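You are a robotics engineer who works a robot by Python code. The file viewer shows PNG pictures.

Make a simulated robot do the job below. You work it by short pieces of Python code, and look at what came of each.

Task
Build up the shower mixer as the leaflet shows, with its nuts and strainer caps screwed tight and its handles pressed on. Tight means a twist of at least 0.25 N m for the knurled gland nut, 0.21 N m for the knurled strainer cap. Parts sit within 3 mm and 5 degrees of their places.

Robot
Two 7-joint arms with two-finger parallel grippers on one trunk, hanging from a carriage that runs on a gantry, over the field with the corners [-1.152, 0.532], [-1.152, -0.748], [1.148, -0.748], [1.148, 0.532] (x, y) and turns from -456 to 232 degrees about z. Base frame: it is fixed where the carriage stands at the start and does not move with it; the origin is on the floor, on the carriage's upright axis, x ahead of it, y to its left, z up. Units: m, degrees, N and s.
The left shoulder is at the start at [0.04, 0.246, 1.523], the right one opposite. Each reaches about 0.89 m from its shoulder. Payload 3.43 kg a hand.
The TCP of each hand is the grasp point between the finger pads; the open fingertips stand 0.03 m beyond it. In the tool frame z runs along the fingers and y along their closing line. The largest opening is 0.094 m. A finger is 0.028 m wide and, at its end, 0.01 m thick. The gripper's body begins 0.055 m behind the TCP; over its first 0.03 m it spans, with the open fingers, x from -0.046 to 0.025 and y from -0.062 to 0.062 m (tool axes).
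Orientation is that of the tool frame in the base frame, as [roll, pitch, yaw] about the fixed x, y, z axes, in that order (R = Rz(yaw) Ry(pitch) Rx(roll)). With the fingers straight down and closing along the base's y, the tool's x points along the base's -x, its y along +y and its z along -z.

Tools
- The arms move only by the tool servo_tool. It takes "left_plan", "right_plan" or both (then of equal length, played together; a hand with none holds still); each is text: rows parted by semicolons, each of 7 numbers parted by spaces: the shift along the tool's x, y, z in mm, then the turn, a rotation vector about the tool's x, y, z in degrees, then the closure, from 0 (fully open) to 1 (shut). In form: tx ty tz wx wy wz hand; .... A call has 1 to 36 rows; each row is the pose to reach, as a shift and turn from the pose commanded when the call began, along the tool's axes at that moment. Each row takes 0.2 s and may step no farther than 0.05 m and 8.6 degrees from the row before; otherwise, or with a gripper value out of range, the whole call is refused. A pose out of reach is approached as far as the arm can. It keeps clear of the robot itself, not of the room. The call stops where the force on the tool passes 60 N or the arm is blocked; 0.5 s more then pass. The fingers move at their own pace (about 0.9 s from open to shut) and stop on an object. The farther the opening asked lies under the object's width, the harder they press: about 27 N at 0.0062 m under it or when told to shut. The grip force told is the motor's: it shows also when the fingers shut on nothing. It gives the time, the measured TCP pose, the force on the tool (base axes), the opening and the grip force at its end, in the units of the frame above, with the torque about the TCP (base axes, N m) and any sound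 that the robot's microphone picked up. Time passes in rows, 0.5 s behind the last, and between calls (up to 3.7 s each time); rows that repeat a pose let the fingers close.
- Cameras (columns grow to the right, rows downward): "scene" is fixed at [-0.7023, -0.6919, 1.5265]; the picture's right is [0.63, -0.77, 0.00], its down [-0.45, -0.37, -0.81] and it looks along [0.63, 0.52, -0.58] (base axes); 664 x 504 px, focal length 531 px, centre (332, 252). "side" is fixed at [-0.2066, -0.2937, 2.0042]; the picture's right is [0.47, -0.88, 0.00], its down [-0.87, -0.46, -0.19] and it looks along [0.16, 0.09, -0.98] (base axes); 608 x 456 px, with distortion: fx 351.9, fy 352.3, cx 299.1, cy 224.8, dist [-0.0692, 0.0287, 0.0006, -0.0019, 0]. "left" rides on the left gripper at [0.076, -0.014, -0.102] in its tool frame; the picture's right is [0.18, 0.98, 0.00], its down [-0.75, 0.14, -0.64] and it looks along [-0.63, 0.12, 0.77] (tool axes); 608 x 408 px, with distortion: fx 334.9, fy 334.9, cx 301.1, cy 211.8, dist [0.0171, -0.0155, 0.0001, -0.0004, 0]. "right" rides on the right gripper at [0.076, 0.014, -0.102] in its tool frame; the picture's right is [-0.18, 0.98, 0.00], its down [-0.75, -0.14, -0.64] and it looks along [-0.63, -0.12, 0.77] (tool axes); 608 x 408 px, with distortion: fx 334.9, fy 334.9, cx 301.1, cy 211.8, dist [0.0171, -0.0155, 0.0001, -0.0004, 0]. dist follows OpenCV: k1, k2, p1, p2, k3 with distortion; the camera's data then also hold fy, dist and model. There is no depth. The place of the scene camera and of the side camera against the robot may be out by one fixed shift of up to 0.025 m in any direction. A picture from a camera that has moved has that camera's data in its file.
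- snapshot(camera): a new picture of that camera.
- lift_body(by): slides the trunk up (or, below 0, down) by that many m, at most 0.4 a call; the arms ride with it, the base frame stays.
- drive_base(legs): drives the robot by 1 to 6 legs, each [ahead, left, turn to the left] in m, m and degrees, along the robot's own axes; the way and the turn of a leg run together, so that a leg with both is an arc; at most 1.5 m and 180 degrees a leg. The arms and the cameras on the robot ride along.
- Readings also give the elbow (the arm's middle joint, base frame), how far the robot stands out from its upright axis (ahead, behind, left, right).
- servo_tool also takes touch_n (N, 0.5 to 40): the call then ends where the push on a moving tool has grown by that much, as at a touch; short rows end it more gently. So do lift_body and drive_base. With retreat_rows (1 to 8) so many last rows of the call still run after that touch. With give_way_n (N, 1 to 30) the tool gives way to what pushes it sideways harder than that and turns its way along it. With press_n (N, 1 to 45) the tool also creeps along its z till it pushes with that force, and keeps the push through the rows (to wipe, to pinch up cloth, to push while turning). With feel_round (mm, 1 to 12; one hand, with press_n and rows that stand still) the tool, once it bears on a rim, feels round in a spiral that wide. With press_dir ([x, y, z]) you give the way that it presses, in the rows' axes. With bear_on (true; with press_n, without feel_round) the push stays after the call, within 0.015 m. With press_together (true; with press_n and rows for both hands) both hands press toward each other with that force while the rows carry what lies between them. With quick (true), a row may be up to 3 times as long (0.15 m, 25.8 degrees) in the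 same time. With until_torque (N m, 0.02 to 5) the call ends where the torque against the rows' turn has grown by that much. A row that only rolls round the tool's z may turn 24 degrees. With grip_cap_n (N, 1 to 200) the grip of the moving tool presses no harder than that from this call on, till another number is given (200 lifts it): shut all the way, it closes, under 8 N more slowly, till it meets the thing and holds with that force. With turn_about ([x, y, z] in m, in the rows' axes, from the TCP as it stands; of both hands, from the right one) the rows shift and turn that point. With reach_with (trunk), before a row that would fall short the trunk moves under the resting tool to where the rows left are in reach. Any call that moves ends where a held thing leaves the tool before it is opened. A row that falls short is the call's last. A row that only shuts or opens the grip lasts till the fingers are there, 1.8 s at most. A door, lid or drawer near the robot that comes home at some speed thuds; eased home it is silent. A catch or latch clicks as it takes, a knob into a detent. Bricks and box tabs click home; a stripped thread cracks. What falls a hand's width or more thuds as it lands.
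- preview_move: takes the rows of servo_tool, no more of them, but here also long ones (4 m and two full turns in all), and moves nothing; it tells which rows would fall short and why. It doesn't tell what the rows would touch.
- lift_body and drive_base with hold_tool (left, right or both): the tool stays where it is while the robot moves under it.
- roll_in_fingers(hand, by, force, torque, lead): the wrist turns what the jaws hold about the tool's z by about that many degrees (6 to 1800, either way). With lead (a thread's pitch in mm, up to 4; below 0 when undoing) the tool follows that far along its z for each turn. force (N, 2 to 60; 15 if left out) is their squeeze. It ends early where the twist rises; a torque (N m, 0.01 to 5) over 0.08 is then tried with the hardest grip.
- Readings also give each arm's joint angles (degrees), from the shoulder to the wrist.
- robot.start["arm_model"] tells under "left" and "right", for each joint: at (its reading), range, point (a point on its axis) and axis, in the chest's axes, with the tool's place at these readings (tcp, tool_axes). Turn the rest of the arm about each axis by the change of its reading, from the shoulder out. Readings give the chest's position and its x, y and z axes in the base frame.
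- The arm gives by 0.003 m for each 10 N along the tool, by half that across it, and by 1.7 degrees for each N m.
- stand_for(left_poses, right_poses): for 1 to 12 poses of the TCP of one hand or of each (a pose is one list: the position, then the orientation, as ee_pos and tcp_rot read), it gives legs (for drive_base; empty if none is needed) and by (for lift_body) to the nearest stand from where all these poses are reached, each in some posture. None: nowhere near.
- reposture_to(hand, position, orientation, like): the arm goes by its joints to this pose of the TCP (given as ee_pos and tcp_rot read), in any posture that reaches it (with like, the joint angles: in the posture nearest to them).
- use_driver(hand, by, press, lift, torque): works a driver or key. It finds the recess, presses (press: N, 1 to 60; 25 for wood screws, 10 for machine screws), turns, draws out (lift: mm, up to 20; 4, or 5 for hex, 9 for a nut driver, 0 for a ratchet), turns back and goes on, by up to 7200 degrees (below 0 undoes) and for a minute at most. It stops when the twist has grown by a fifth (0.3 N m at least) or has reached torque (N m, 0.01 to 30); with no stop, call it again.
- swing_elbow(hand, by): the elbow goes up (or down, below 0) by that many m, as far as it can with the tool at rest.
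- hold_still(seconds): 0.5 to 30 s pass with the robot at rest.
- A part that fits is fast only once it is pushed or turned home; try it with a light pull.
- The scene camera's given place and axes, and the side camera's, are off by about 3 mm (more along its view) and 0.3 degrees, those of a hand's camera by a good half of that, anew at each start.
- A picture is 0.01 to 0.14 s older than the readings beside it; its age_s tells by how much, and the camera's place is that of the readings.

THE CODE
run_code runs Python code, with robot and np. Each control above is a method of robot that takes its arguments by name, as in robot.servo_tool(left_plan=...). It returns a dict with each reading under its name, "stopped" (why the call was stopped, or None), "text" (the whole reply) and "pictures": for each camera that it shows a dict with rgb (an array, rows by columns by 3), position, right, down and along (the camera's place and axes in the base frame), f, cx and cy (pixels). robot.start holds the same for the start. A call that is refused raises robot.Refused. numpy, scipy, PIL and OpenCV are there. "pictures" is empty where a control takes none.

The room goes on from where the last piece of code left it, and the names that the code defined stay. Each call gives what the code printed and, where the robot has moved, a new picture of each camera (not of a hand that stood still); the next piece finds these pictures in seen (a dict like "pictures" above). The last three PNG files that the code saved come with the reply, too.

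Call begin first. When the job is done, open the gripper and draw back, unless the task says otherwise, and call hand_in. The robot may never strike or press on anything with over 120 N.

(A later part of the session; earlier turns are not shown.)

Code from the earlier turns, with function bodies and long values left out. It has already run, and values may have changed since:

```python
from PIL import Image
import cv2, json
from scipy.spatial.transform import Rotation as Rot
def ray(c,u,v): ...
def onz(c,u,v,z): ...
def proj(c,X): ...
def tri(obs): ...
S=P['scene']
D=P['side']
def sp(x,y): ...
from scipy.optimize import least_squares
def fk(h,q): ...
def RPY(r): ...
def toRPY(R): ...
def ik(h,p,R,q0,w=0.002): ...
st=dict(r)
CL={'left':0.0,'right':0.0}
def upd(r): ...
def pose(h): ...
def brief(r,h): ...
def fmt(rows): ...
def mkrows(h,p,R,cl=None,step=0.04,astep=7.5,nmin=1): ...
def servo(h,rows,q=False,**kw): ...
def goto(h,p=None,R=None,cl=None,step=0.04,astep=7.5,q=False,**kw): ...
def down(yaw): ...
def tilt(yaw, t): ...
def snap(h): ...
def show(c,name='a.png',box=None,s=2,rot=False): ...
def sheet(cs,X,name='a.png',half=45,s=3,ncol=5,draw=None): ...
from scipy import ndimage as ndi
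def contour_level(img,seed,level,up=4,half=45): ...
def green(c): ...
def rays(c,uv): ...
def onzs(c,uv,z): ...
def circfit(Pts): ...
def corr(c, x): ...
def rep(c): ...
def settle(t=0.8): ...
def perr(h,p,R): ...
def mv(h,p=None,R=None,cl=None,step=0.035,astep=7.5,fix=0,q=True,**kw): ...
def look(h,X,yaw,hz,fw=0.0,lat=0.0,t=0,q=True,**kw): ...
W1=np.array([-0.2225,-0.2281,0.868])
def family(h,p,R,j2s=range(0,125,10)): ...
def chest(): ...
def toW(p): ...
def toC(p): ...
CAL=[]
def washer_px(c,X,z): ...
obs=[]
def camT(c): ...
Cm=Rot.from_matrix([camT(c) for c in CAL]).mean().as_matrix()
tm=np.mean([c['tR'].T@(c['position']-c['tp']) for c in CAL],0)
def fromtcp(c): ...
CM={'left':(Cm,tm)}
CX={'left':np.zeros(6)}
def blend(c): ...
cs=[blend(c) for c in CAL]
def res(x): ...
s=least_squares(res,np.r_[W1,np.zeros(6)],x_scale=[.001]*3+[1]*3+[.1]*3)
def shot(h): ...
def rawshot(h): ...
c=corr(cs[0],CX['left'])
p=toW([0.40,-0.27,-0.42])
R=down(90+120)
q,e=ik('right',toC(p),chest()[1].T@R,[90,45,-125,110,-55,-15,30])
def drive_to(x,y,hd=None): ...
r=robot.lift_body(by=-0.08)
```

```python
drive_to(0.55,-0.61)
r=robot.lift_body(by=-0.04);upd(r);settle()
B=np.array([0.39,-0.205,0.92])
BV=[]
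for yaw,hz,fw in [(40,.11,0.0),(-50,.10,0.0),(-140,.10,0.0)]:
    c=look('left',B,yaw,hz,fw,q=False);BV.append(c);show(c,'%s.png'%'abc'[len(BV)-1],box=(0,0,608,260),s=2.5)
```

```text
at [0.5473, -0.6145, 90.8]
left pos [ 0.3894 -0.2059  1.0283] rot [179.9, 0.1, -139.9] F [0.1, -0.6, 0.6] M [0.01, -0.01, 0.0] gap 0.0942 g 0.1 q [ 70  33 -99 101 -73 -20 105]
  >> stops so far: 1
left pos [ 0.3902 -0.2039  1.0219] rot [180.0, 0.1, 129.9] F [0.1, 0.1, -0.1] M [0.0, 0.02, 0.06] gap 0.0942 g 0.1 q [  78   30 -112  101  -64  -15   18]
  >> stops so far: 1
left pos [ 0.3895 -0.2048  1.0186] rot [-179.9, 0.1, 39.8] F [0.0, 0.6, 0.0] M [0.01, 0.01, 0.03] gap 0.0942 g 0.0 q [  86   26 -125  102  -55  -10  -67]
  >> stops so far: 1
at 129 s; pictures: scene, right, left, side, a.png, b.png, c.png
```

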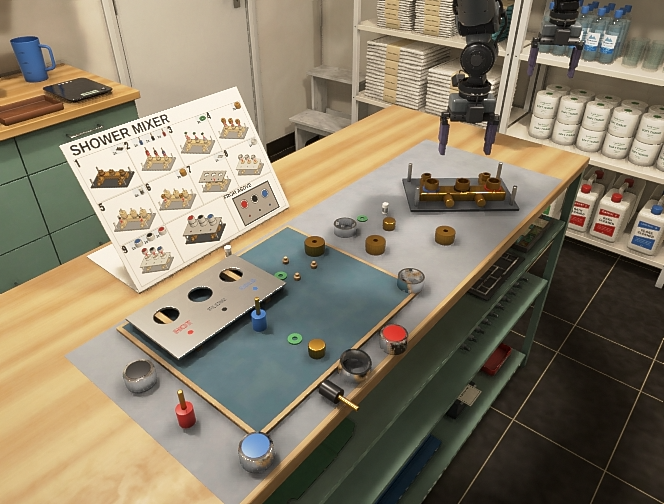

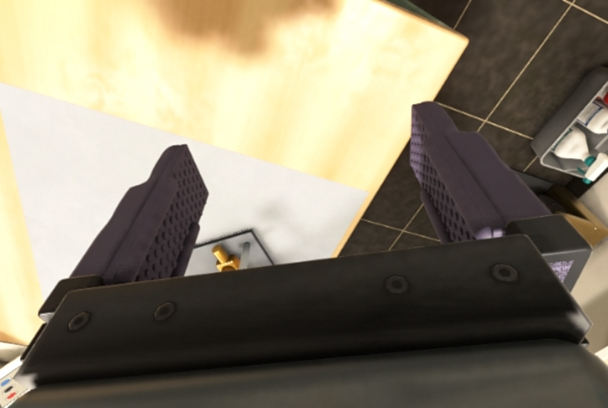

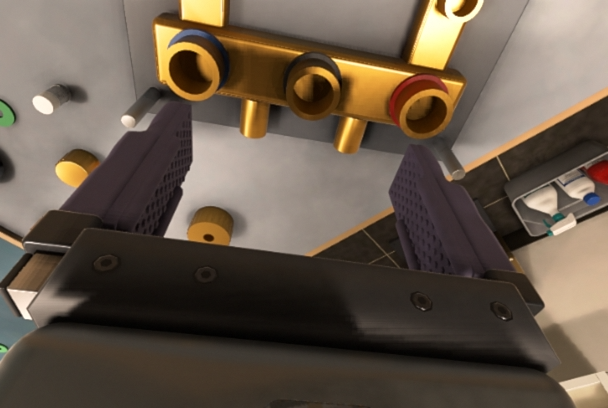

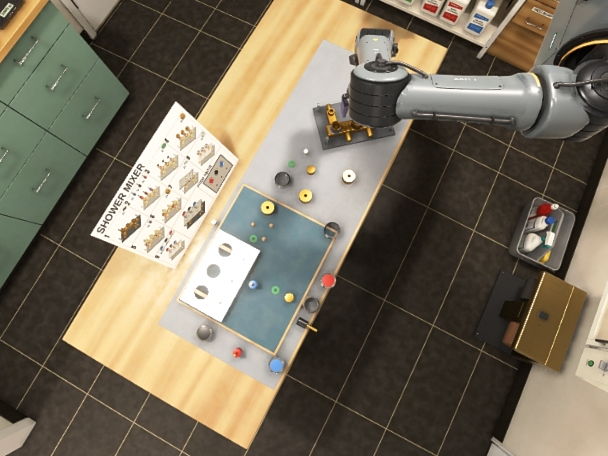

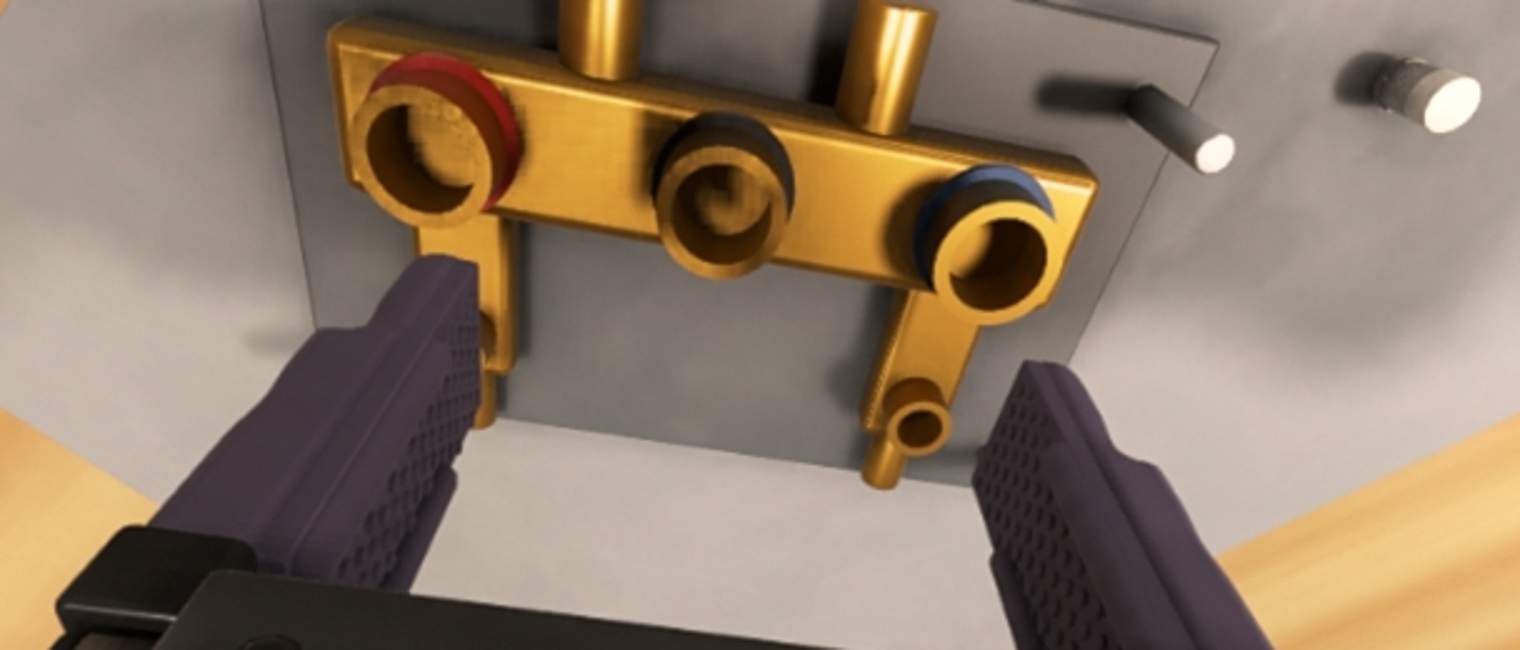

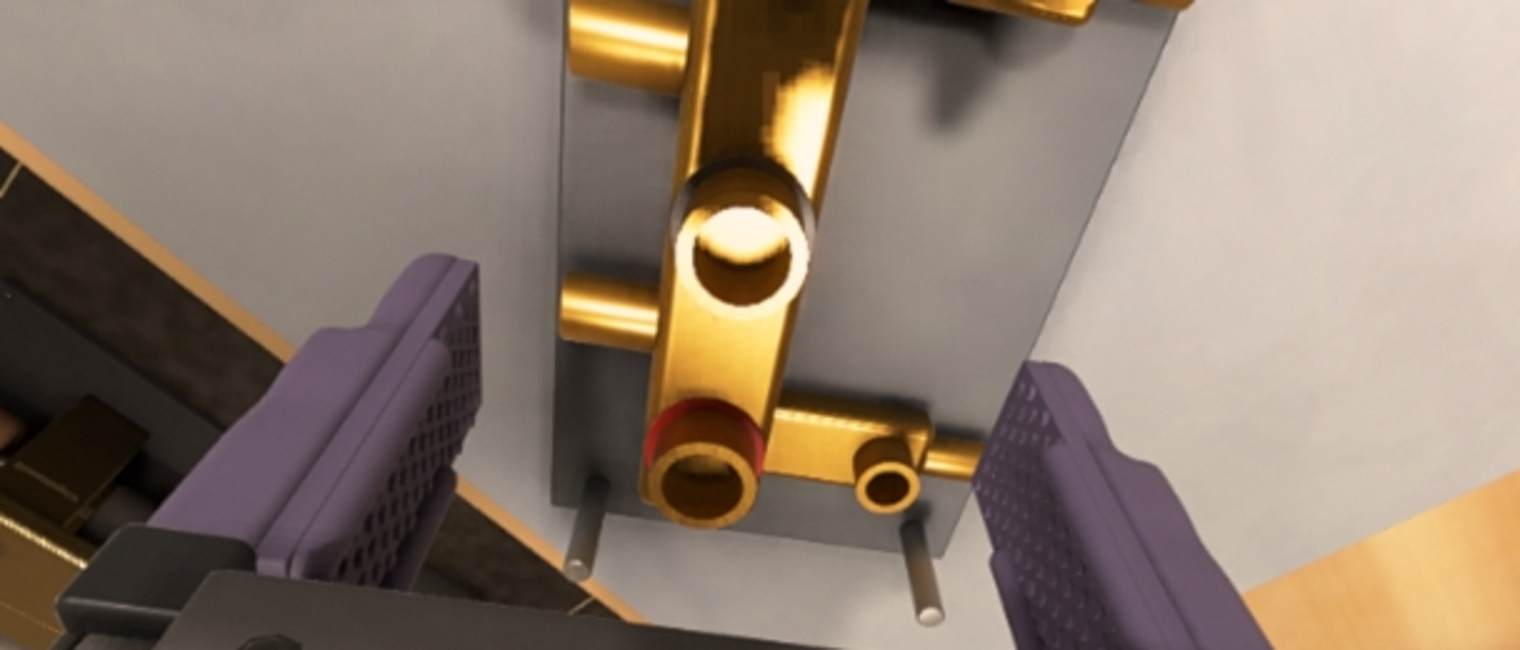

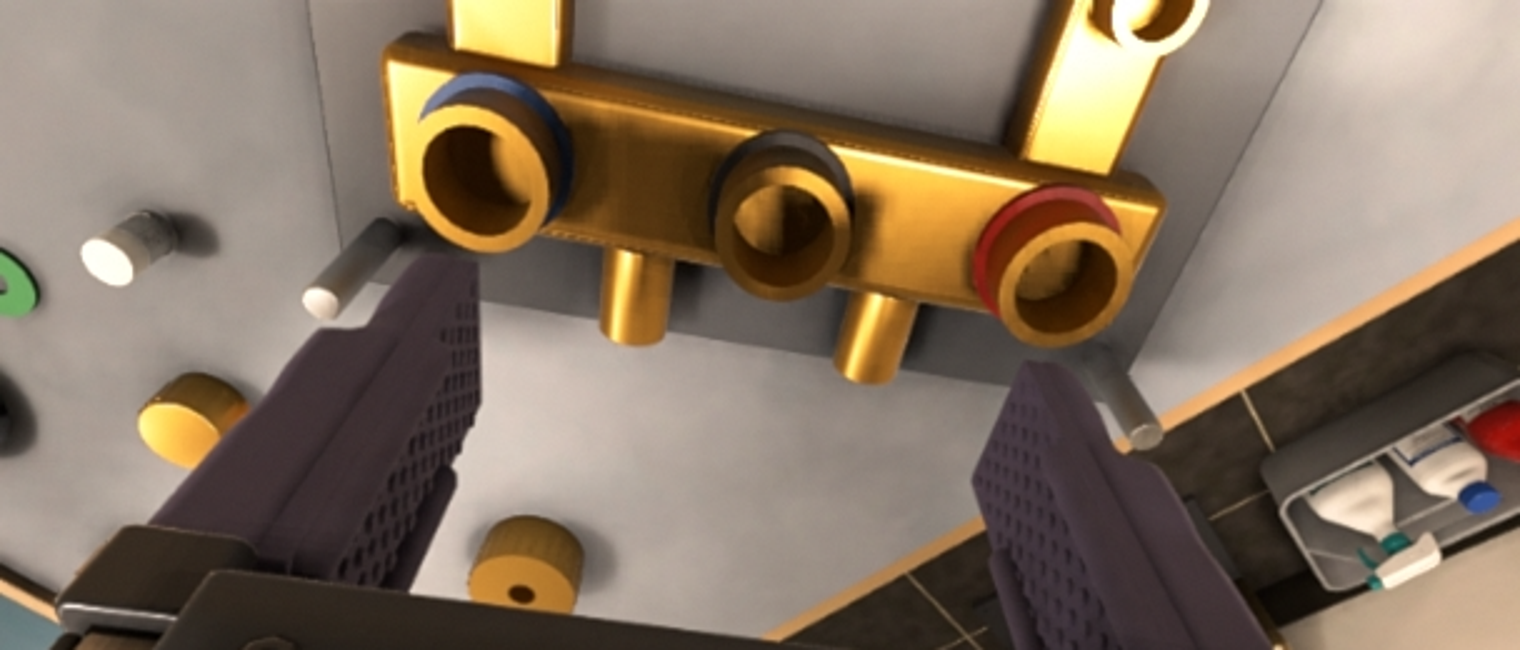

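```python
def dp(x,y,s=2.5,o=(0,0)): return ((x+.5)/s-.5+o[0],(y+.5)/s-.5+o[1])
def circ(C,r,n=72,ax=None,a0=0,a1=360):
    t=np.radians(np.linspace(a0,a1,n,endpoint=False))
    if ax is None: e1,e2=np.array([1.,0,0]),np.array([0,1.,0])
    else:
        ax=np.array(ax)/np.linalg.norm(ax);e1=np.cross([0,1,0.] if abs(ax[1])<.9 else [1.,0,0],ax);e1/=np.linalg.norm(e1);e2=np.cross(ax,e1)
    return np.array(C)+r*(np.outer(np.cos(t),e1)+np.outer(np.sin(t),e2))
def edges(c,uv,nrm,w=3.0):
    img=c.setdefault('_f',None)
    if img is None: img=c['_f']=np.sqrt(ndi.gaussian_filter(c['rgb'].astype(np.float32),(0.5,0.5,0))+10)*16 if False else ndi.gaussian_filter(c['rgb'].astype(np.float32),(0.5,0.5,0))
    ts=np.arange(-w-.5,w+.51,0.125)
    X=uv[:,None,:]+ts[None,:,None]*nrm[:,None,:]
    pr=np.stack([ndi.map_coordinates(img[...,k],[X[...,1],X[...,0]],order=3,mode='nearest') for k in range(3)],-1)
    g=np.linalg.norm(pr[:,8:]-pr[:,:-8],axis=-1);tt=ts[4:-4]
    i=(g*np.exp(-0.5*(tt/(w*1.2))**2)).argmax(1)
    ok=(i>0)&(i<len(tt)-1)&(g[np.arange(len(i)),i]>8)&(uv[:,0]>2)&(uv[:,1]>2)&(uv[:,0]<605)
    return uv+tt[i][:,None]*nrm,ok,g[np.arange(len(i)),i]
def normals(uv):
    t=np.roll(uv,-1,0)-np.roll(uv,1,0);n=np.c_[t[:,1],-t[:,0]];return n/np.linalg.norm(n,axis=1)[:,None]
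def fitrings(cs,C,rs,fixz=False,fixr=False,ws=(4,2.5,1.5,1.5),verbose=False):
    x=np.r_[C,rs].astype(float);free=[0,1]+([] if fixz else [2])+([] if fixr else list(range(3,3+len(rs))))
    for w in ws:
        data=[]
        for c in cs:
            for j in range(len(rs)):
                uv=proj(c,circ(x[:3],x[3+j]));n=normals(uv);e,ok,g=edges(c,uv,n,w);data.append((c,j,e,n,ok*np.minimum(g/30,1)))
        def f(y):
            z=x.copy();z[free]=y
            return np.concatenate([((proj(c,circ(z[:3],z[3+j]))-e)*n).sum(1)*ok for c,j,e,n,ok in data])
        s=least_squares(f,x[free],loss='cauchy',f_scale=0.5,x_scale=0.001,diff_step=None);x[free]=s.x
    return x,float(np.median(np.abs(s.fun[s.fun!=0])))
def overlay(cs,curves,X,name='a.png',half=40,s=5,ncol=3):
    ims=[]
    Xs=X if np.ndim(X)==2 else [X]*len(cs)
    for c,X in zip(cs,Xs):
        u,v=proj(c,X);x0,y0=int(u)-half,int(v)-half
        im=np.array(Image.fromarray(c['rgb']).crop((x0,y0,x0+2*half,y0+2*half)).resize((2*half*s,2*half*s),Image.BICUBIC))
        for k in curves:
            for p in np.atleast_2d(proj(c,k)):
                q_=(p-[x0,y0]+.5)*s-.5
                if np.abs(q_).max()<5000: cv2.circle(im,(int(round(q_[0])),int(round(q_[1]))),1,(0,255,255),-1)
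        ims.append(im)
    ncol=min(ncol,len(ims))
    while len(ims)%ncol: ims.append(ims[0]*0)
    Image.fromarray(np.vstack([np.hstack(ims[i:i+ncol]) for i in range(0,len(ims),ncol)])).save(name)
a,b,c=BV
G={}
for n,o in [('red',[(a,422,155),(b,702,484),(c,1065,284)]),('black',[(a,722,212),(b,742,255),(c,782,232)]),('blue',[(a,996,262),(c,480,178)]),('sr',[(b,887,487),(c,1157,10)]),('post_bn',[(a,1214,152),(c,321,303)]),('post_rn',[(b,577,569),(c,1146,436)]),('str2',[(a,1452,103),(c,106,262)])]:
    G[n],e=tri([(k,*dp(x,y)) for k,x,y in o]);print(n,G[n],np.round(e,4))
cur=[]
for n,cs in [('red',BV),('black',BV),('blue',[a,c])]:
    x,e=fitrings(cs,G[n],[0.0172,0.0128]);print(n,x,e);G[n]=x[:3];cur+=[circ(x[:3],x[3],36),circ(x[:3],x[4],36)]
overlay(BV*3,cur,np.array([G[n] for n in('red','black','blue') for i in range(3)]))
```

```text
red [ 0.4439 -0.2678  0.914 ] [0.0006 0.0006 0.0006]
black [ 0.3951 -0.2103  0.9139] [0.0004 0.0004 0.0003]
blue [ 0.3464 -0.1538  0.914 ] [0.0006 0.0006]
sr [ 0.4886 -0.2263  0.9058] [0.0008 0.0008]
post_bn [ 0.292  -0.1476  0.9193] [0.0005 0.0005]
post_rn [ 0.4412 -0.3208  0.9206] [0.001 0.001]
str2 [ 0.2294 -0.1007  0.8848] [0.001 0.001]
red [ 0.4433 -0.2672  0.9172  0.0169  0.0128] 0.25164204487513403
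black [ 0.3949 -0.2104  0.9167  0.017   0.0129] 0.24307298945118905
blue [ 0.3464 -0.1539  0.9169  0.017   0.0128] 0.29773178574541315
at 129 s; pictures: a.png
```

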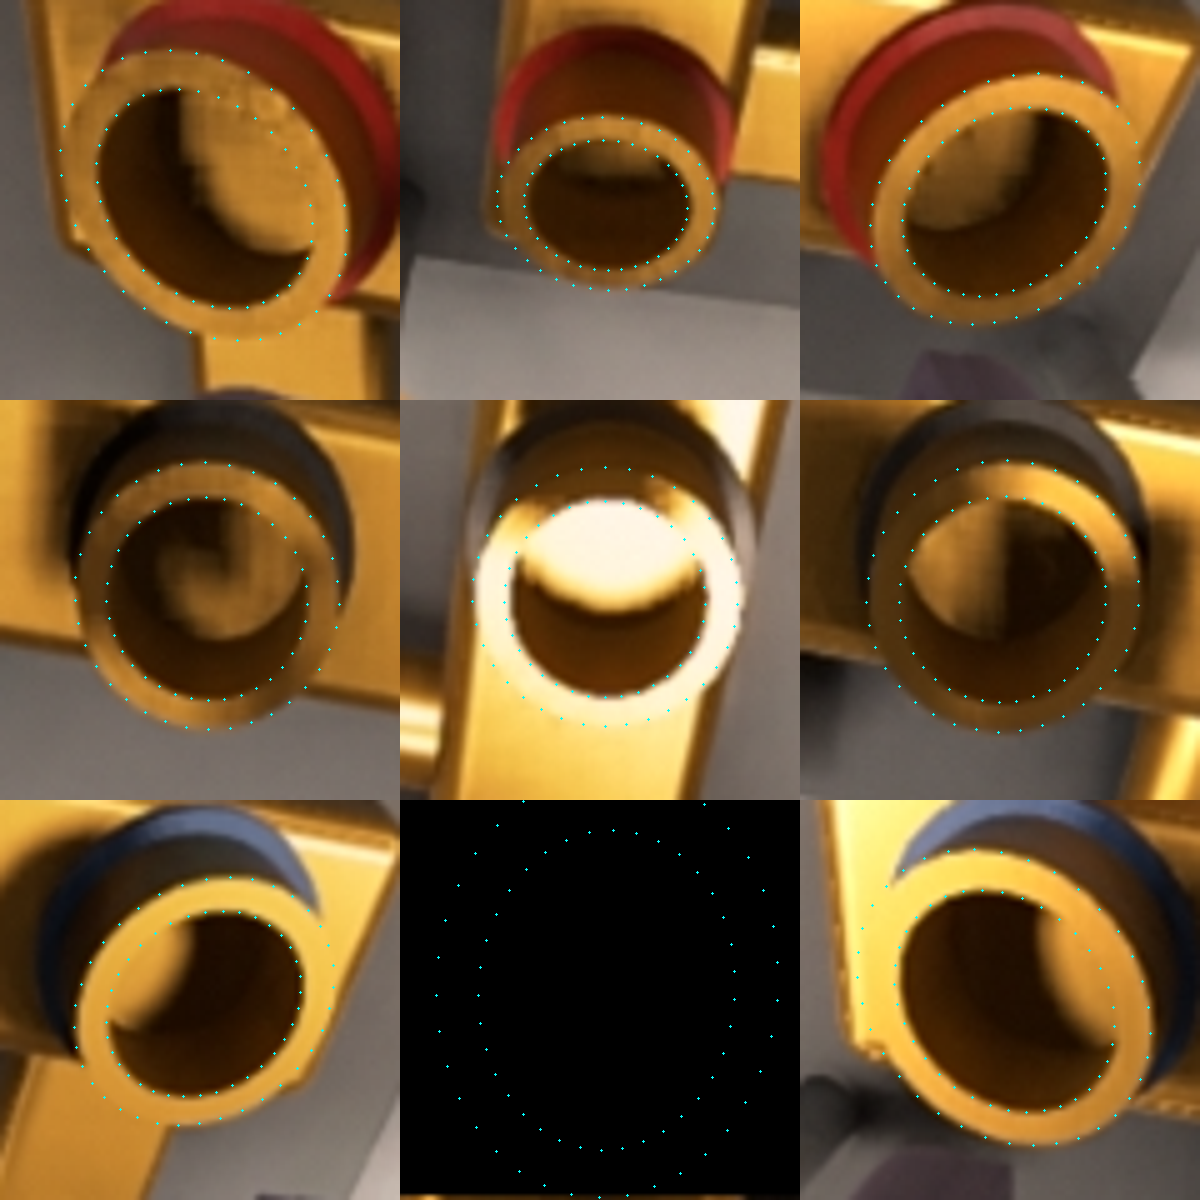

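```python
def stand(X,f=0.40,l=0.19):
    H=st['robot x, y, heading'][2];a=np.radians(H)
    x=X[0]-f*np.cos(a)+l*np.sin(a);y=X[1]-f*np.sin(a)-l*np.cos(a)
    drive_to(x,max(y,-0.72))
def home(yaw=None,z=1.03):
    p=pose('left')[0].copy()
    if p[2]<z-0.004: mv('left',[p[0],p[1],z])
    p=toW([0.40,0.19,0]);p[2]=z
    mv('left',p,None if yaw is None else down(yaw))
home(-50)
RC=np.array([-0.449,-0.217,0.895])
stand(RC)
V=[look('left',RC,yaw,.10,0.0,q=False) for yaw in (-140,-50,40)]
overlay(V,[],RC,half=60,s=4)
```

```text
at [-0.258, -0.6131, 90.8]
left pos [-0.4501 -0.2194  0.9947] rot [179.6, 0.1, 40.1] F [0.2, 0.7, 0.3] M [0.0, 0.02, -0.02] gap 0.0942 g 0.2 q [  84   32 -126  102  -52  -13  -73]
  >> stops so far: 1
left pos [-0.4484 -0.2158  0.9959] rot [179.9, -0.3, 129.7] F [0.0, 0.0, -0.7] M [-0.01, 0.03, 0.02] gap 0.0942 g 0.0 q [  74   36 -112  101  -62  -18   12]
  >> stops so far: 1
left pos [-0.4496 -0.2178  0.9944] rot [179.8, -0.1, -140.0] F [-0.2, 0.0, 0.2] M [0.01, 0.02, 0.0] gap 0.0942 g 0.1 q [ 64  38 -98 100 -69 -24  97]
  >> stops so far: 1
at 152 s; pictures: scene, right, left, side, a.png
```

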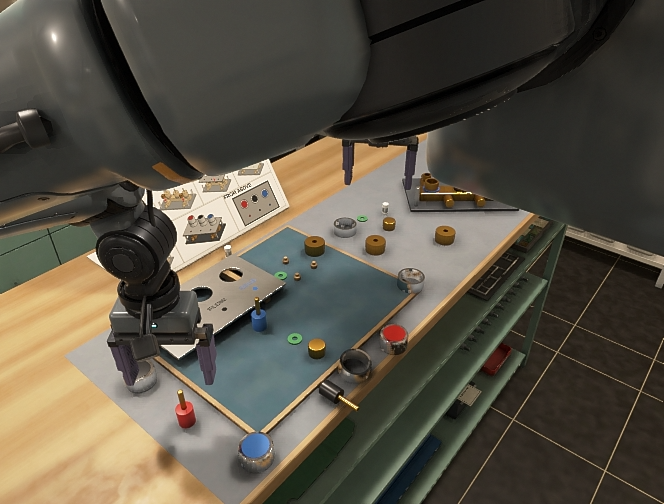

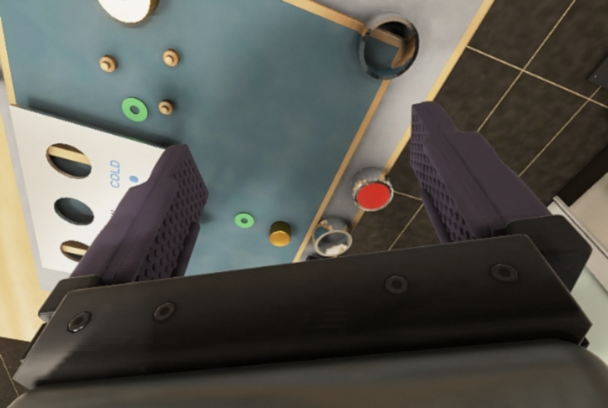

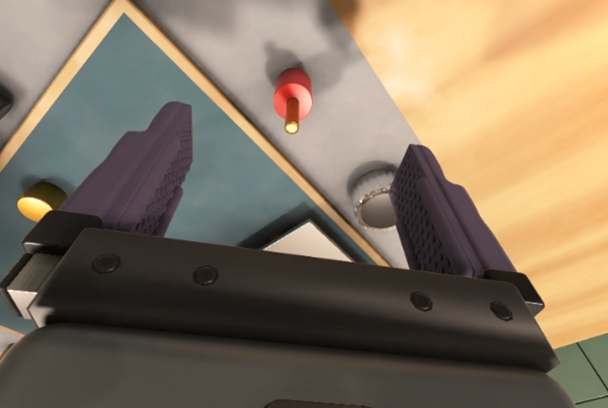

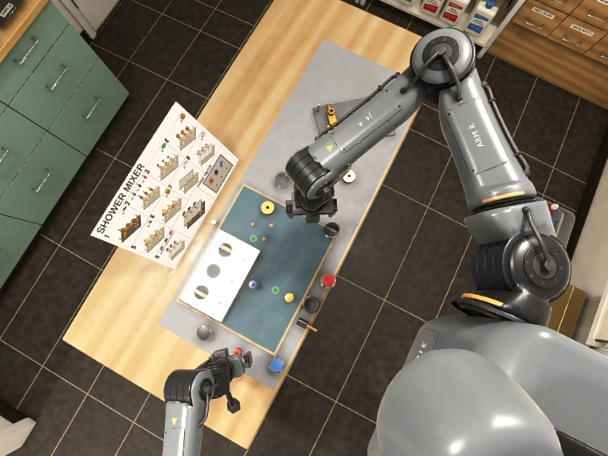

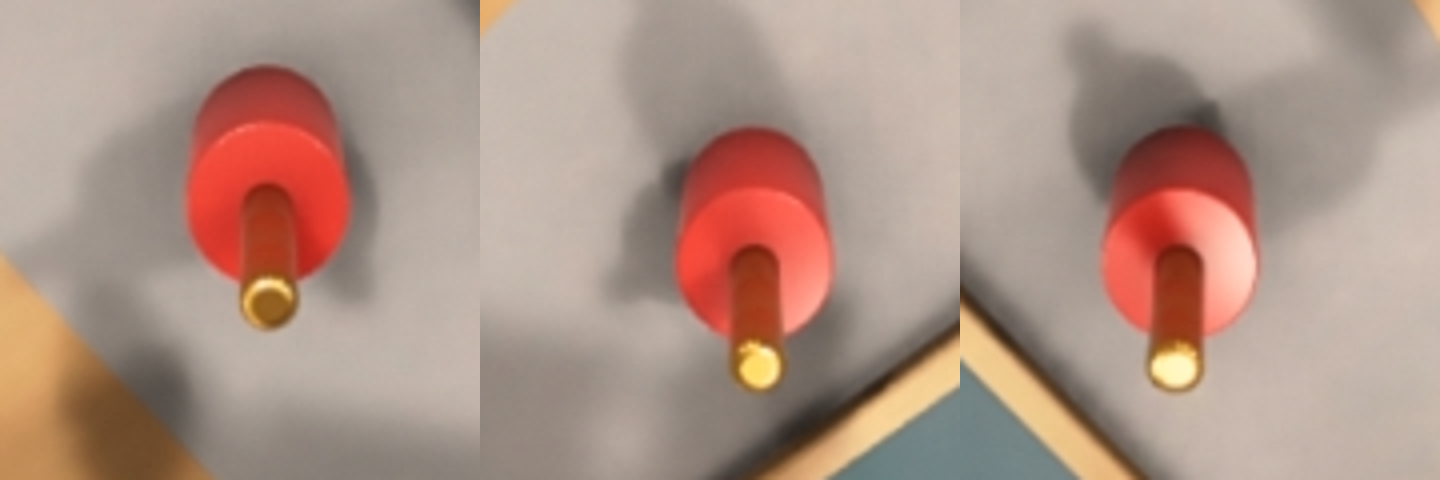

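```python
def tp(cs,X,i,x,y,half=60,s=4):
    u,v=proj(cs[i],X);return (cs[i],*dp(x-i*2*half*s,y,s,(int(u)-half,int(v)-half)))
C0,e=tri([tp(V,RC,0,268,203),tp(V,RC,1,754,262),tp(V,RC,2,1180,262)]);print(C0,e)
print('tip',tri([tp(V,RC,0,270,305),tp(V,RC,1,759,368),tp(V,RC,2,1175,369)]))
x,e=fitrings(V,C0,[0.012]);print(x,e);RCx=x
overlay(V,[circ(x[:3],x[3],36),circ(x[:3]-[0,0,.03],x[3],36)],RC,half=60,s=4)
mv('left',[-0.46,-0.275,0.99],down(0))
mv('left',None,None,cl=1.0)
mv('left',[-0.46,-0.275,0.905],q=False)
r=goto('left',[-0.46,-0.275,0.885],step=0.002,touch_n=3)
r=settle();brief(r,'left');print(r['left_mean force'])
mv('left',[-0.46,-0.275,0.99])
```

```text
[-0.4429 -0.2159  0.8906] [0.00021142593464712342, 0.0004101964069897454, 0.00032089283247529565]
tip (array([-0.443 , -0.2159,  0.9287]), [0.0004177506915621077, 0.0005064306418245698, 0.0003789717633738323])
[-0.4429 -0.2159  0.8928  0.0123] 0.2694443242053508
left pos [-0.4606 -0.273   0.9045] rot [-180.0, 0.0, -179.8] F [-0.8, 0.2, -0.6] M [0.03, 0.0, 0.01] gap 0.0001 g 20.6 q [  58   38 -108   96  -53  -28   52]
  >> stops so far: 1
left pos [-0.4591 -0.2755  0.8898] rot [-180.0, 0.0, -179.8] F [-0.7, -0.1, 1.0] M [0.01, 0.01, -0.01] gap 0.0001 g 20.3 q [  56   37 -109   94  -51  -28   50]
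  STOPPED: stopped in row 10 (left hand): the force on the tool changed by as much as was asked; the commanded pose now lies on the row's line, as far along as the tool got
  >> left joints allow a turn about the tool's z of: [240.0, -320.0] | stops so far: 1 | stopped in row 10 (left hand): the force on the tool changed by as much as was asked; the commanded pose now lies on the row's line, as far along as the tool got
left pos [-0.46   -0.2763  0.8901] rot [-180.0, 0.0, -179.8] F [0.0, 0.9, -0.5] M [0.01, -0.02, 0.0] gap 0.0001 g 20.5 q [  56   37 -109   94  -51  -28   50]
  >> stops so far: 1
[0.05, 0.6, 0.03]
at 165 s; pictures: scene, left, side, a.png
```

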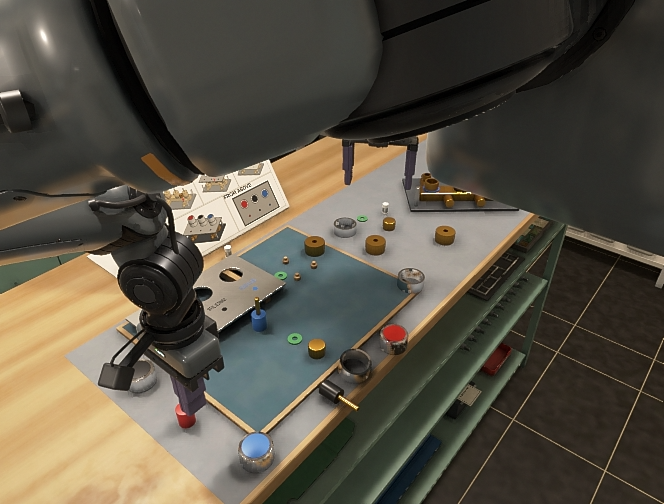

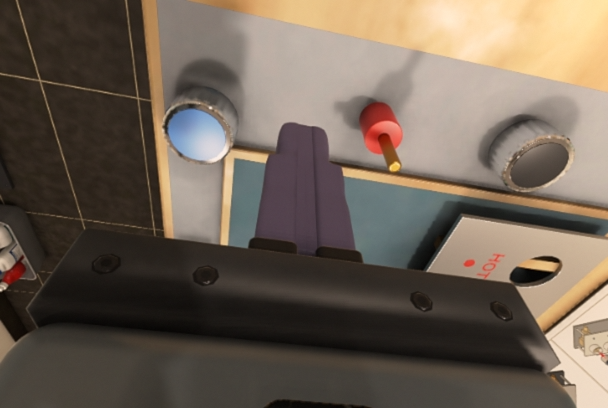

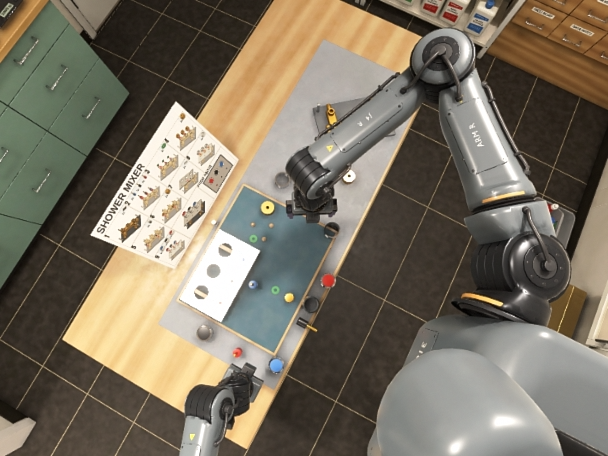

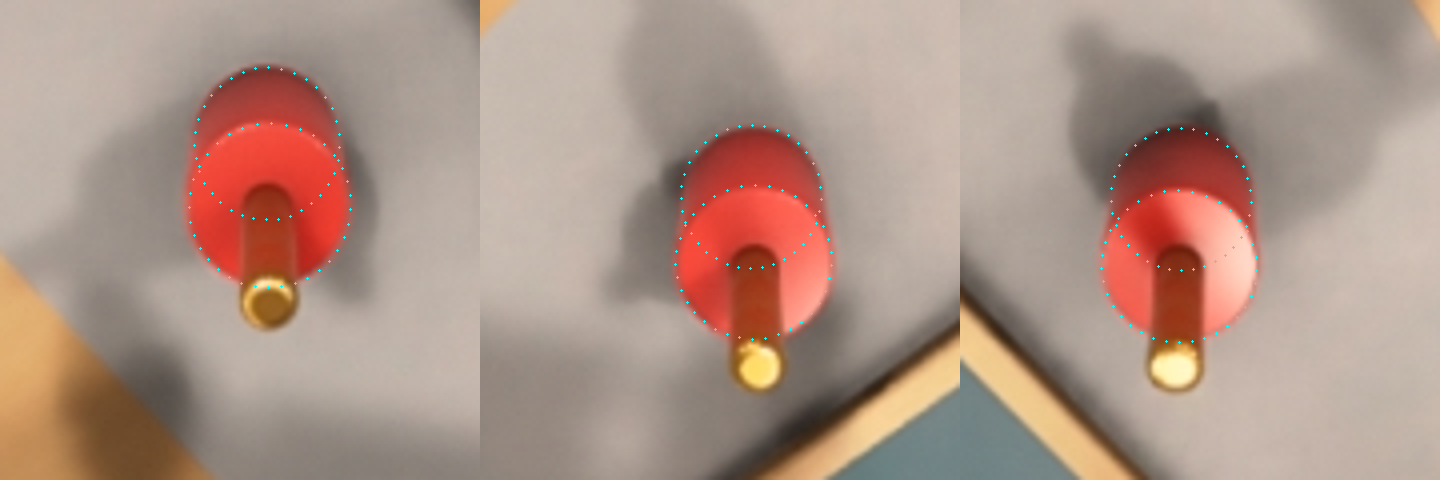

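```python
CX['left'][2]+=1.6
for k in G: G[k]=G[k]-[0,0,0.0016]
def rel(h,d=(0,0,0),w=(0,0,0),cl=None,n=None,q=True,wait=0.6,step=0.02,**kw):
    # world shift d (m), tool turn w (deg) from the commanded pose
    R0=pose(h)[1];t=R0.T@np.array(d,float)*1000;w=np.array(w,float)
    if n is None: n=int(max(1,np.ceil(np.linalg.norm(d)/step),np.ceil(np.linalg.norm(w)/7.5)))
    c=CL[h] if cl is None else cl
    r=servo(h,[list(t*i/n)+list(w*i/n)+[c] for i in range(1,n+1)],True if q else False,**kw)
    if wait: settle(wait)
    return r
def grip(h,cl,**kw):
    r=servo(h,[[0]*6+[cl]]*2,True,**kw);r=settle(0.6);print('gap %.4f force %.1f'%(st[h+'_finger_gap'],st[h+'_gripper_force']),st[h+'_mean force'])
def gapc(g): return 1-g/0.0942
def center(h,X,z=None,tol=0.0004,it=3):
    # bring the blended TCP estimate onto X (x,y) and height z
    for i in range(it):
        c=shot(h);d=np.array([X[0]-c['tp'][0],X[1]-c['tp'][1],0 if z is None else z-c['tp'][2]])
        if np.linalg.norm(d)<tol: break
        rel(h,d*(1 if i==0 else 0.7))
    return shot(h)
mv('left',[RCx[0],RCx[1],0.975],down(-50),cl=gapc(0.035))
c=center('left',RCx,0.975)
x,e=fitrings([c],[RCx[0],RCx[1],0.8912],[0.0123],fixz=True);print(x,e,c['tp'])
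rel('left',[x[0]-c['tp'][0],x[1]-c['tp'][1],0.9245-c['tp'][2]],step=0.012)
c1=shot('left');print(c1['tp'])
grip('left',1.0)
c2=shot('left')
rel('left',[0,0,0.06])
c3=shot('left');brief(st,'left')
Image.fromarray(np.hstack([cv2.resize(k['rgb'][60:240,220:380],None,fx=3,fy=3,interpolation=cv2.INTER_CUBIC) for k in (c1,c2,c3)])).save('a.png')
```

```text
[-0.4442 -0.2147  0.8912  0.0122] 0.12539551844910904 [-0.4439 -0.2143  0.9751]
[-0.4433 -0.2157  0.9248]
gap 0.0070 force 26.9 [-0.55, 0.21, -0.01]
left pos [-0.4447 -0.2163  0.9867] rot [-179.8, 0.0, 130.1] F [0.5, -0.1, 0.3] M [0.0, 0.03, -0.02] gap 0.0070 g 26.9 q [  72   36 -110   99  -62  -19   11]
  >> stops so far: 1
at 175 s; pictures: scene, left, side, a.png
```

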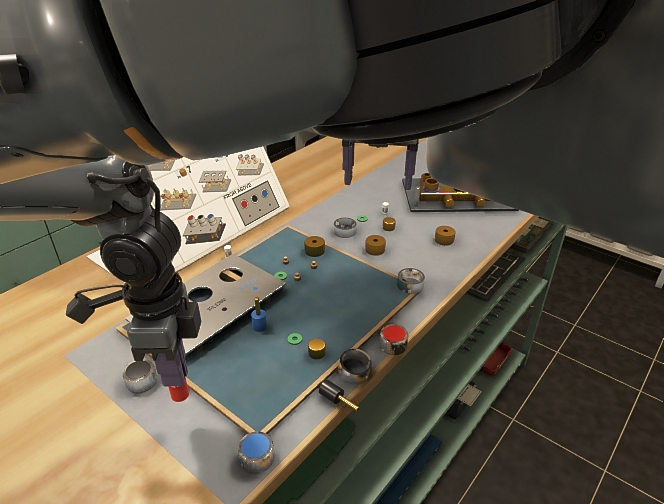

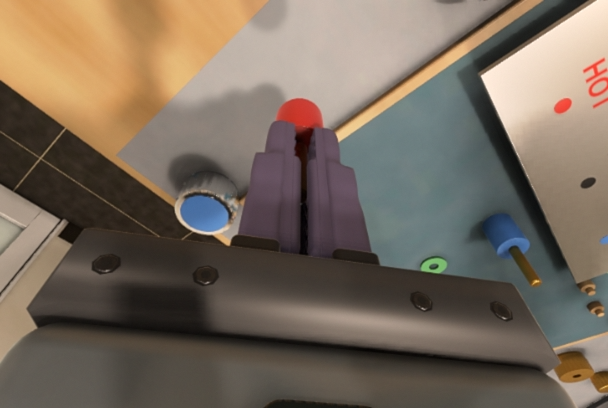

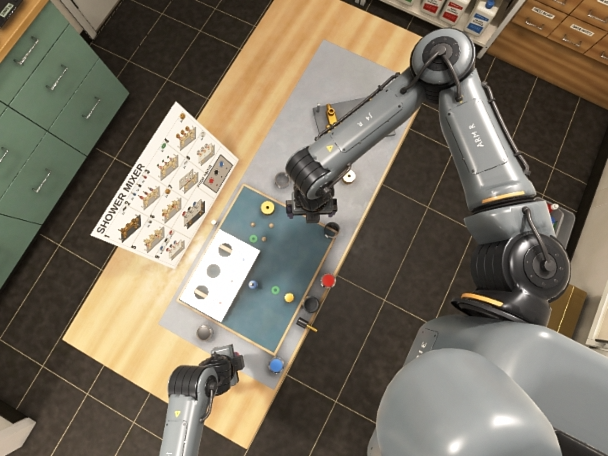

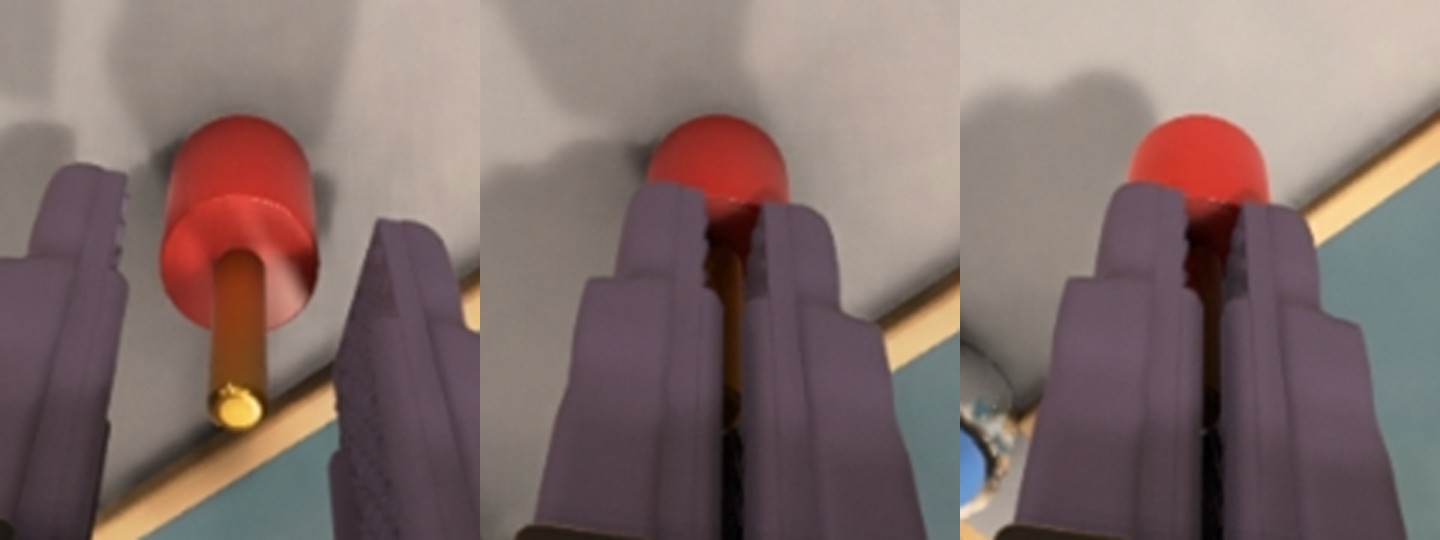

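```python
def intool(c):
    d=dict(c);R=c['tR'];d['position']=R.T@(c['position']-c['tp'])
    for k in('right','down','along'): d[k]=R.T@c[k]
    return d
def fitarc(c,C,r,a0,a1,free=(0,1),ws=(3,2,1.5),n=60):
    x=np.r_[C,r].astype(float);free=list(free)
    for w in ws:
        uv=proj(c,circ(x[:3],x[3],n,a0=a0,a1=a1));t=np.gradient(uv,axis=0);nn=np.c_[t[:,1],-t[:,0]];nn/=np.linalg.norm(nn,axis=1)[:,None]
        e,ok,g=edges(c,uv,nn,w)
        def f(y):
            z=x.copy();z[free]=y
            return ((proj(c,circ(z[:3],z[3],n,a0=a0,a1=a1))-e)*nn).sum(1)*ok
        s=least_squares(f,x[free],loss='cauchy',f_scale=0.5,x_scale=0.001);x[free]=s.x
    return x,float(np.median(np.abs(s.fun)))
for k in V+[c,c1]:
    k2=k if k in [] else corr(blend(k['raw']),CX['left'])
    print(fitrings([k2],[RCx[0],RCx[1],0.8912],[0.0123],fixz=True),k2['tp'],np.round(toRPY(k2['tR']),2))
t1=intool(c1);t3=intool(c3)
print(fitrings([t1],[0,0,0.0336],[0.0123],fixz=True))
print(fitarc(t1,[0,0,0.0645],0.0123,-75,75),fitarc(t3,[0,0,0.0645],0.0123,-75,75))
x,e=fitarc(t3,[0,0,0.0645],0.0123,-75,75)
overlay([t1,t3],[circ(x[:3],x[3],36),circ([x[0],x[1],.0336],x[3],36)],[0,0,.04],half=50,s=6)
```

```text
(array([-0.4431, -0.2155,  0.8912,  0.0123]), 0.12464367852822614) [-0.4494 -0.2191  0.9946] [179.67   0.15  40.03]
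(array([-0.4426, -0.216 ,  0.8912,  0.0123]), 0.12317115882141844) [-0.4481 -0.216   0.9949] [179.9   -0.27 129.67]
(array([-0.443 , -0.2161,  0.8912,  0.0121]), 0.12408633469865162) [-0.4502 -0.2176  0.9941] [ 179.8    -0.1  -139.95]
(array([-0.4442, -0.2147,  0.8912,  0.0122]), 0.12539551844910904) [-0.4439 -0.2143  0.9751] [-179.86    0.08  130.07]
(array([-0.4436, -0.2159,  0.8912,  0.0123]), 0.13355469966258182) [-0.4433 -0.2157  0.9248] [-179.89    0.07  130.04]
(array([ 0.0001, -0.0003,  0.0336,  0.0123]), 0.13213696531841007)
(array([-0.0002, -0.0001,  0.0645,  0.0123]), 0.009941572510199202) (array([-0.0003, -0.0006,  0.0645,  0.0123]), 0.01446586641449912)
at 175 s; pictures: a.png
```

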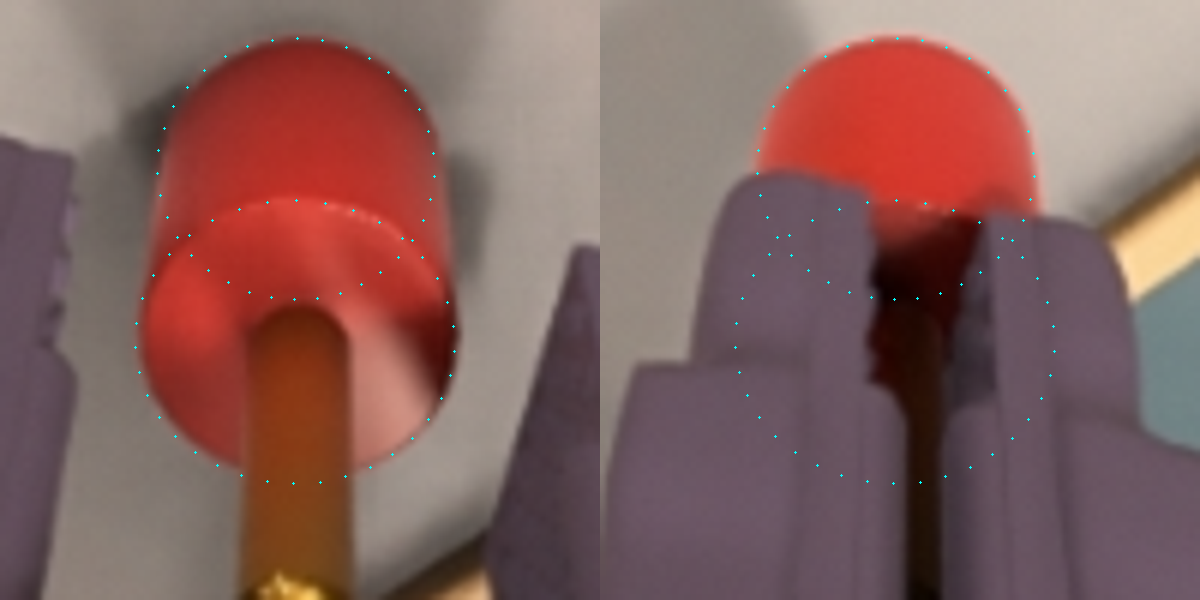

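```python
held=np.array([-0.0003,-0.0006,0.0645])
home(-50)
stand(G['red'],l=0.17)
mv('left',[G['red'][0],G['red'][1],1.02],down(-50))
c=shot('left');t=intool(c)
Xt=c['tR'].T@(G['red']-c['tp']);print(Xt)
x,e=fitarc(t,Xt,0.017,-100,100);print(x,e)
mv('left',[G['red'][0],G['red'][1],0.985],down(-50))
c2=shot('left');t2=intool(c2)
Xt2=c2['tR'].T@(G['red']-c2['tp']);print(Xt2)
x2,e=fitarc(t2,Xt2,0.017,-90,90);print(x2,e, fitarc(t2,held,0.0123,-75,75))
overlay([t],[circ(x[:3],x[3],36),circ(held,.0123,36)],[0,0,.08],half=50,s=6)
overlay([t2],[circ(x2[:3],x2[3],36),circ(held,.0123,36)],[0,0,.07],'b.png',half=50,s=6)
```

```text
at [0.6156, -0.6665, 90.4]
[-0.0004  0.0001  0.1044]
[-0.0004 -0.0006  0.1044  0.017 ] 0.11404398307696842
[0.     0.0011 0.0698]
[-0.0005 -0.0002  0.0698  0.017 ] 0.10198507112055291 (array([-0.0001, -0.0006,  0.0645,  0.0123]), 0.013299334037110085)
at 188 s; pictures: scene, right, left, side, a.png, b.png
```

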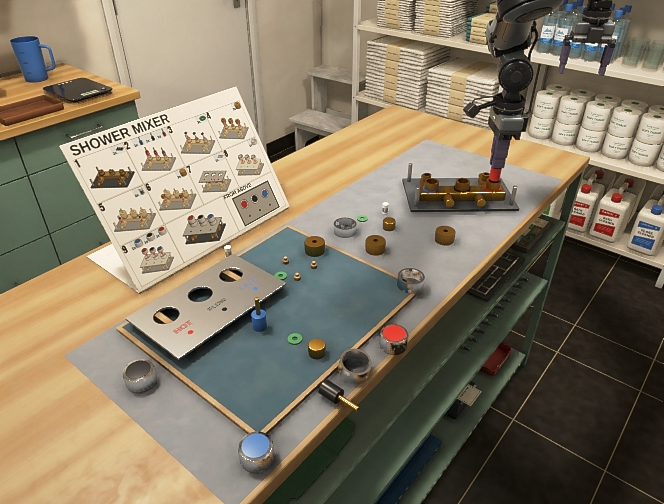

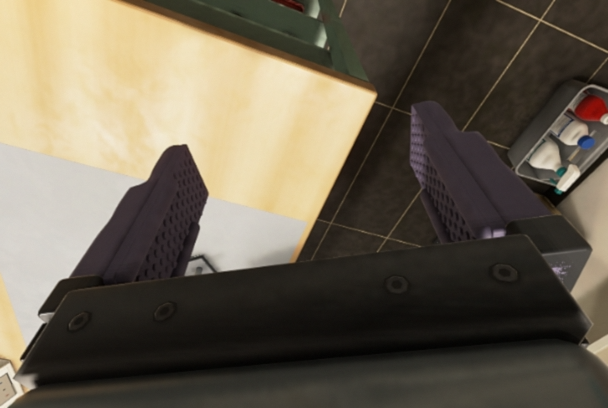

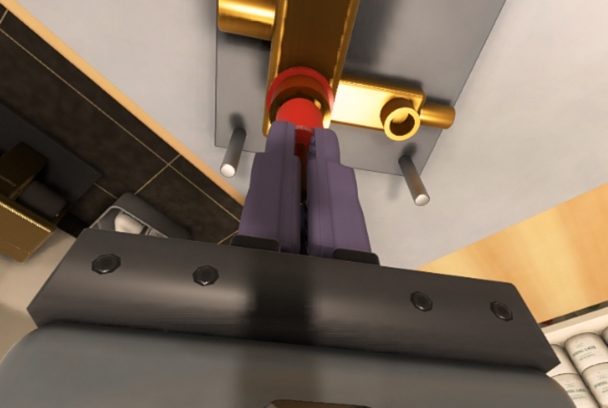

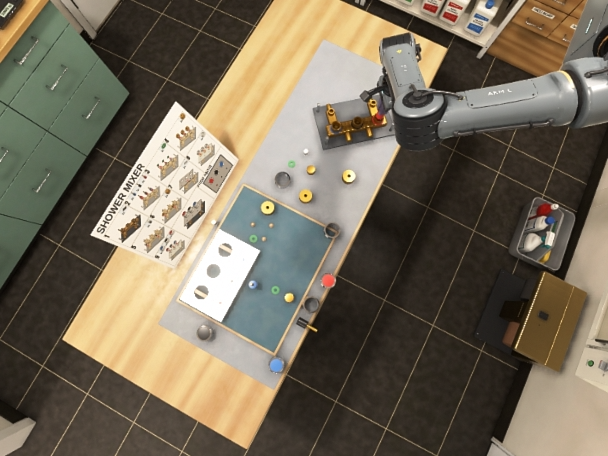

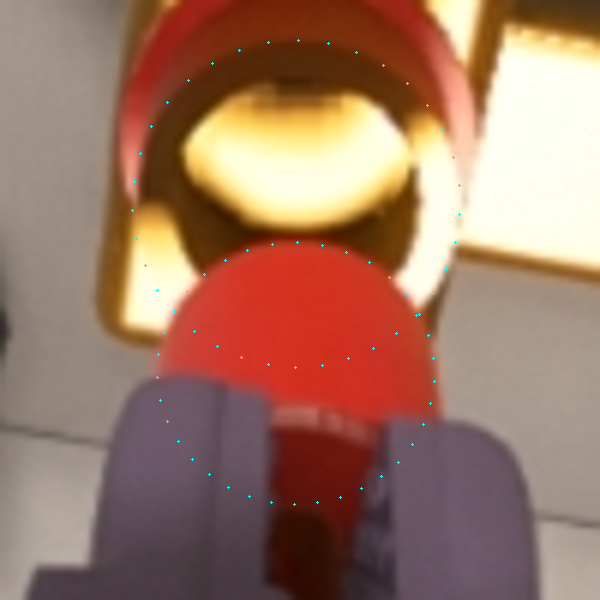

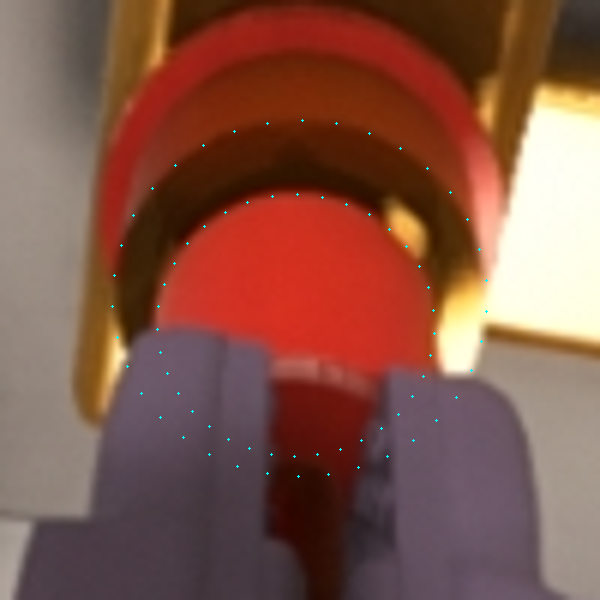

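```python
def trel(h,t,w=(0,0,0),n=1,wait=0.6,q=True,cl=None,**kw): # tool-frame shift in mm
    c=CL[h] if cl is None else cl
    r=servo(h,[list(np.array(t,float)*i/n)+list(np.array(w,float)*i/n)+[c] for i in range(1,n+1)],True,**kw) if q else servo(h,[list(np.array(t,float)*i/n)+list(np.array(w,float)*i/n)+[c] for i in range(1,n+1)],False,**kw)
    if wait: settle(wait)
    return r
def brief(r,h):
    s='%s pos %s rot %s F %s M %s gap %.4f g %.1f q %s'%(h,np.array(r[h+'_ee_pos']),r[h+'_tcp_rot'],r[h+'_wrist_force'],r[h+'_moment'],r[h+'_finger_gap'],r[h+'_gripper_force'],np.round(r[h+'_joint angles']).astype(int))
    known=('time','left_','right_','trunk travel','robot x','stands out','chest ','left joints allow','right joints allow')
    ex=[l for l in r['text'].split('\n') if l.strip() and not l.startswith(known)]
    if r.get('stopped') and r['stopped'] not in ex: ex.append('STOPPED: '+str(r['stopped']))
    if ex: s+='\n  >> '+' | '.join(ex)
    print(s)
trel('left',[-0.4,0.4,2.5])
r=trel('left',[0,0,32],n=16,touch_n=4)
print(st['left_ee_pos'],st['left_mean force'],'bottom z',st['left_ee_pos'][2]-0.0645)
c=shot('left');overlay([intool(c)],[],[0,0,.05],half=70,s=5)
```

```text
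left pos [ 0.4443 -0.2689  0.9591] rot [-179.9, 0.1, 129.9] F [0.2, 0.3, 0.2] M [-0.01, 0.01, -0.02] gap 0.0070 g 27.6 q [  68   32 -109   94  -60  -20    9]
  >> stops so far: 1 | stopped in row 13 (left hand): the force on the tool changed by as much as was asked; the commanded pose now lies on the row's line, as far along as the tool got
[0.4443, -0.2689, 0.9591] [0.02, 0.01, 0.26] bottom z 0.8946
at 193 s; pictures: scene, left, side, a.png
```

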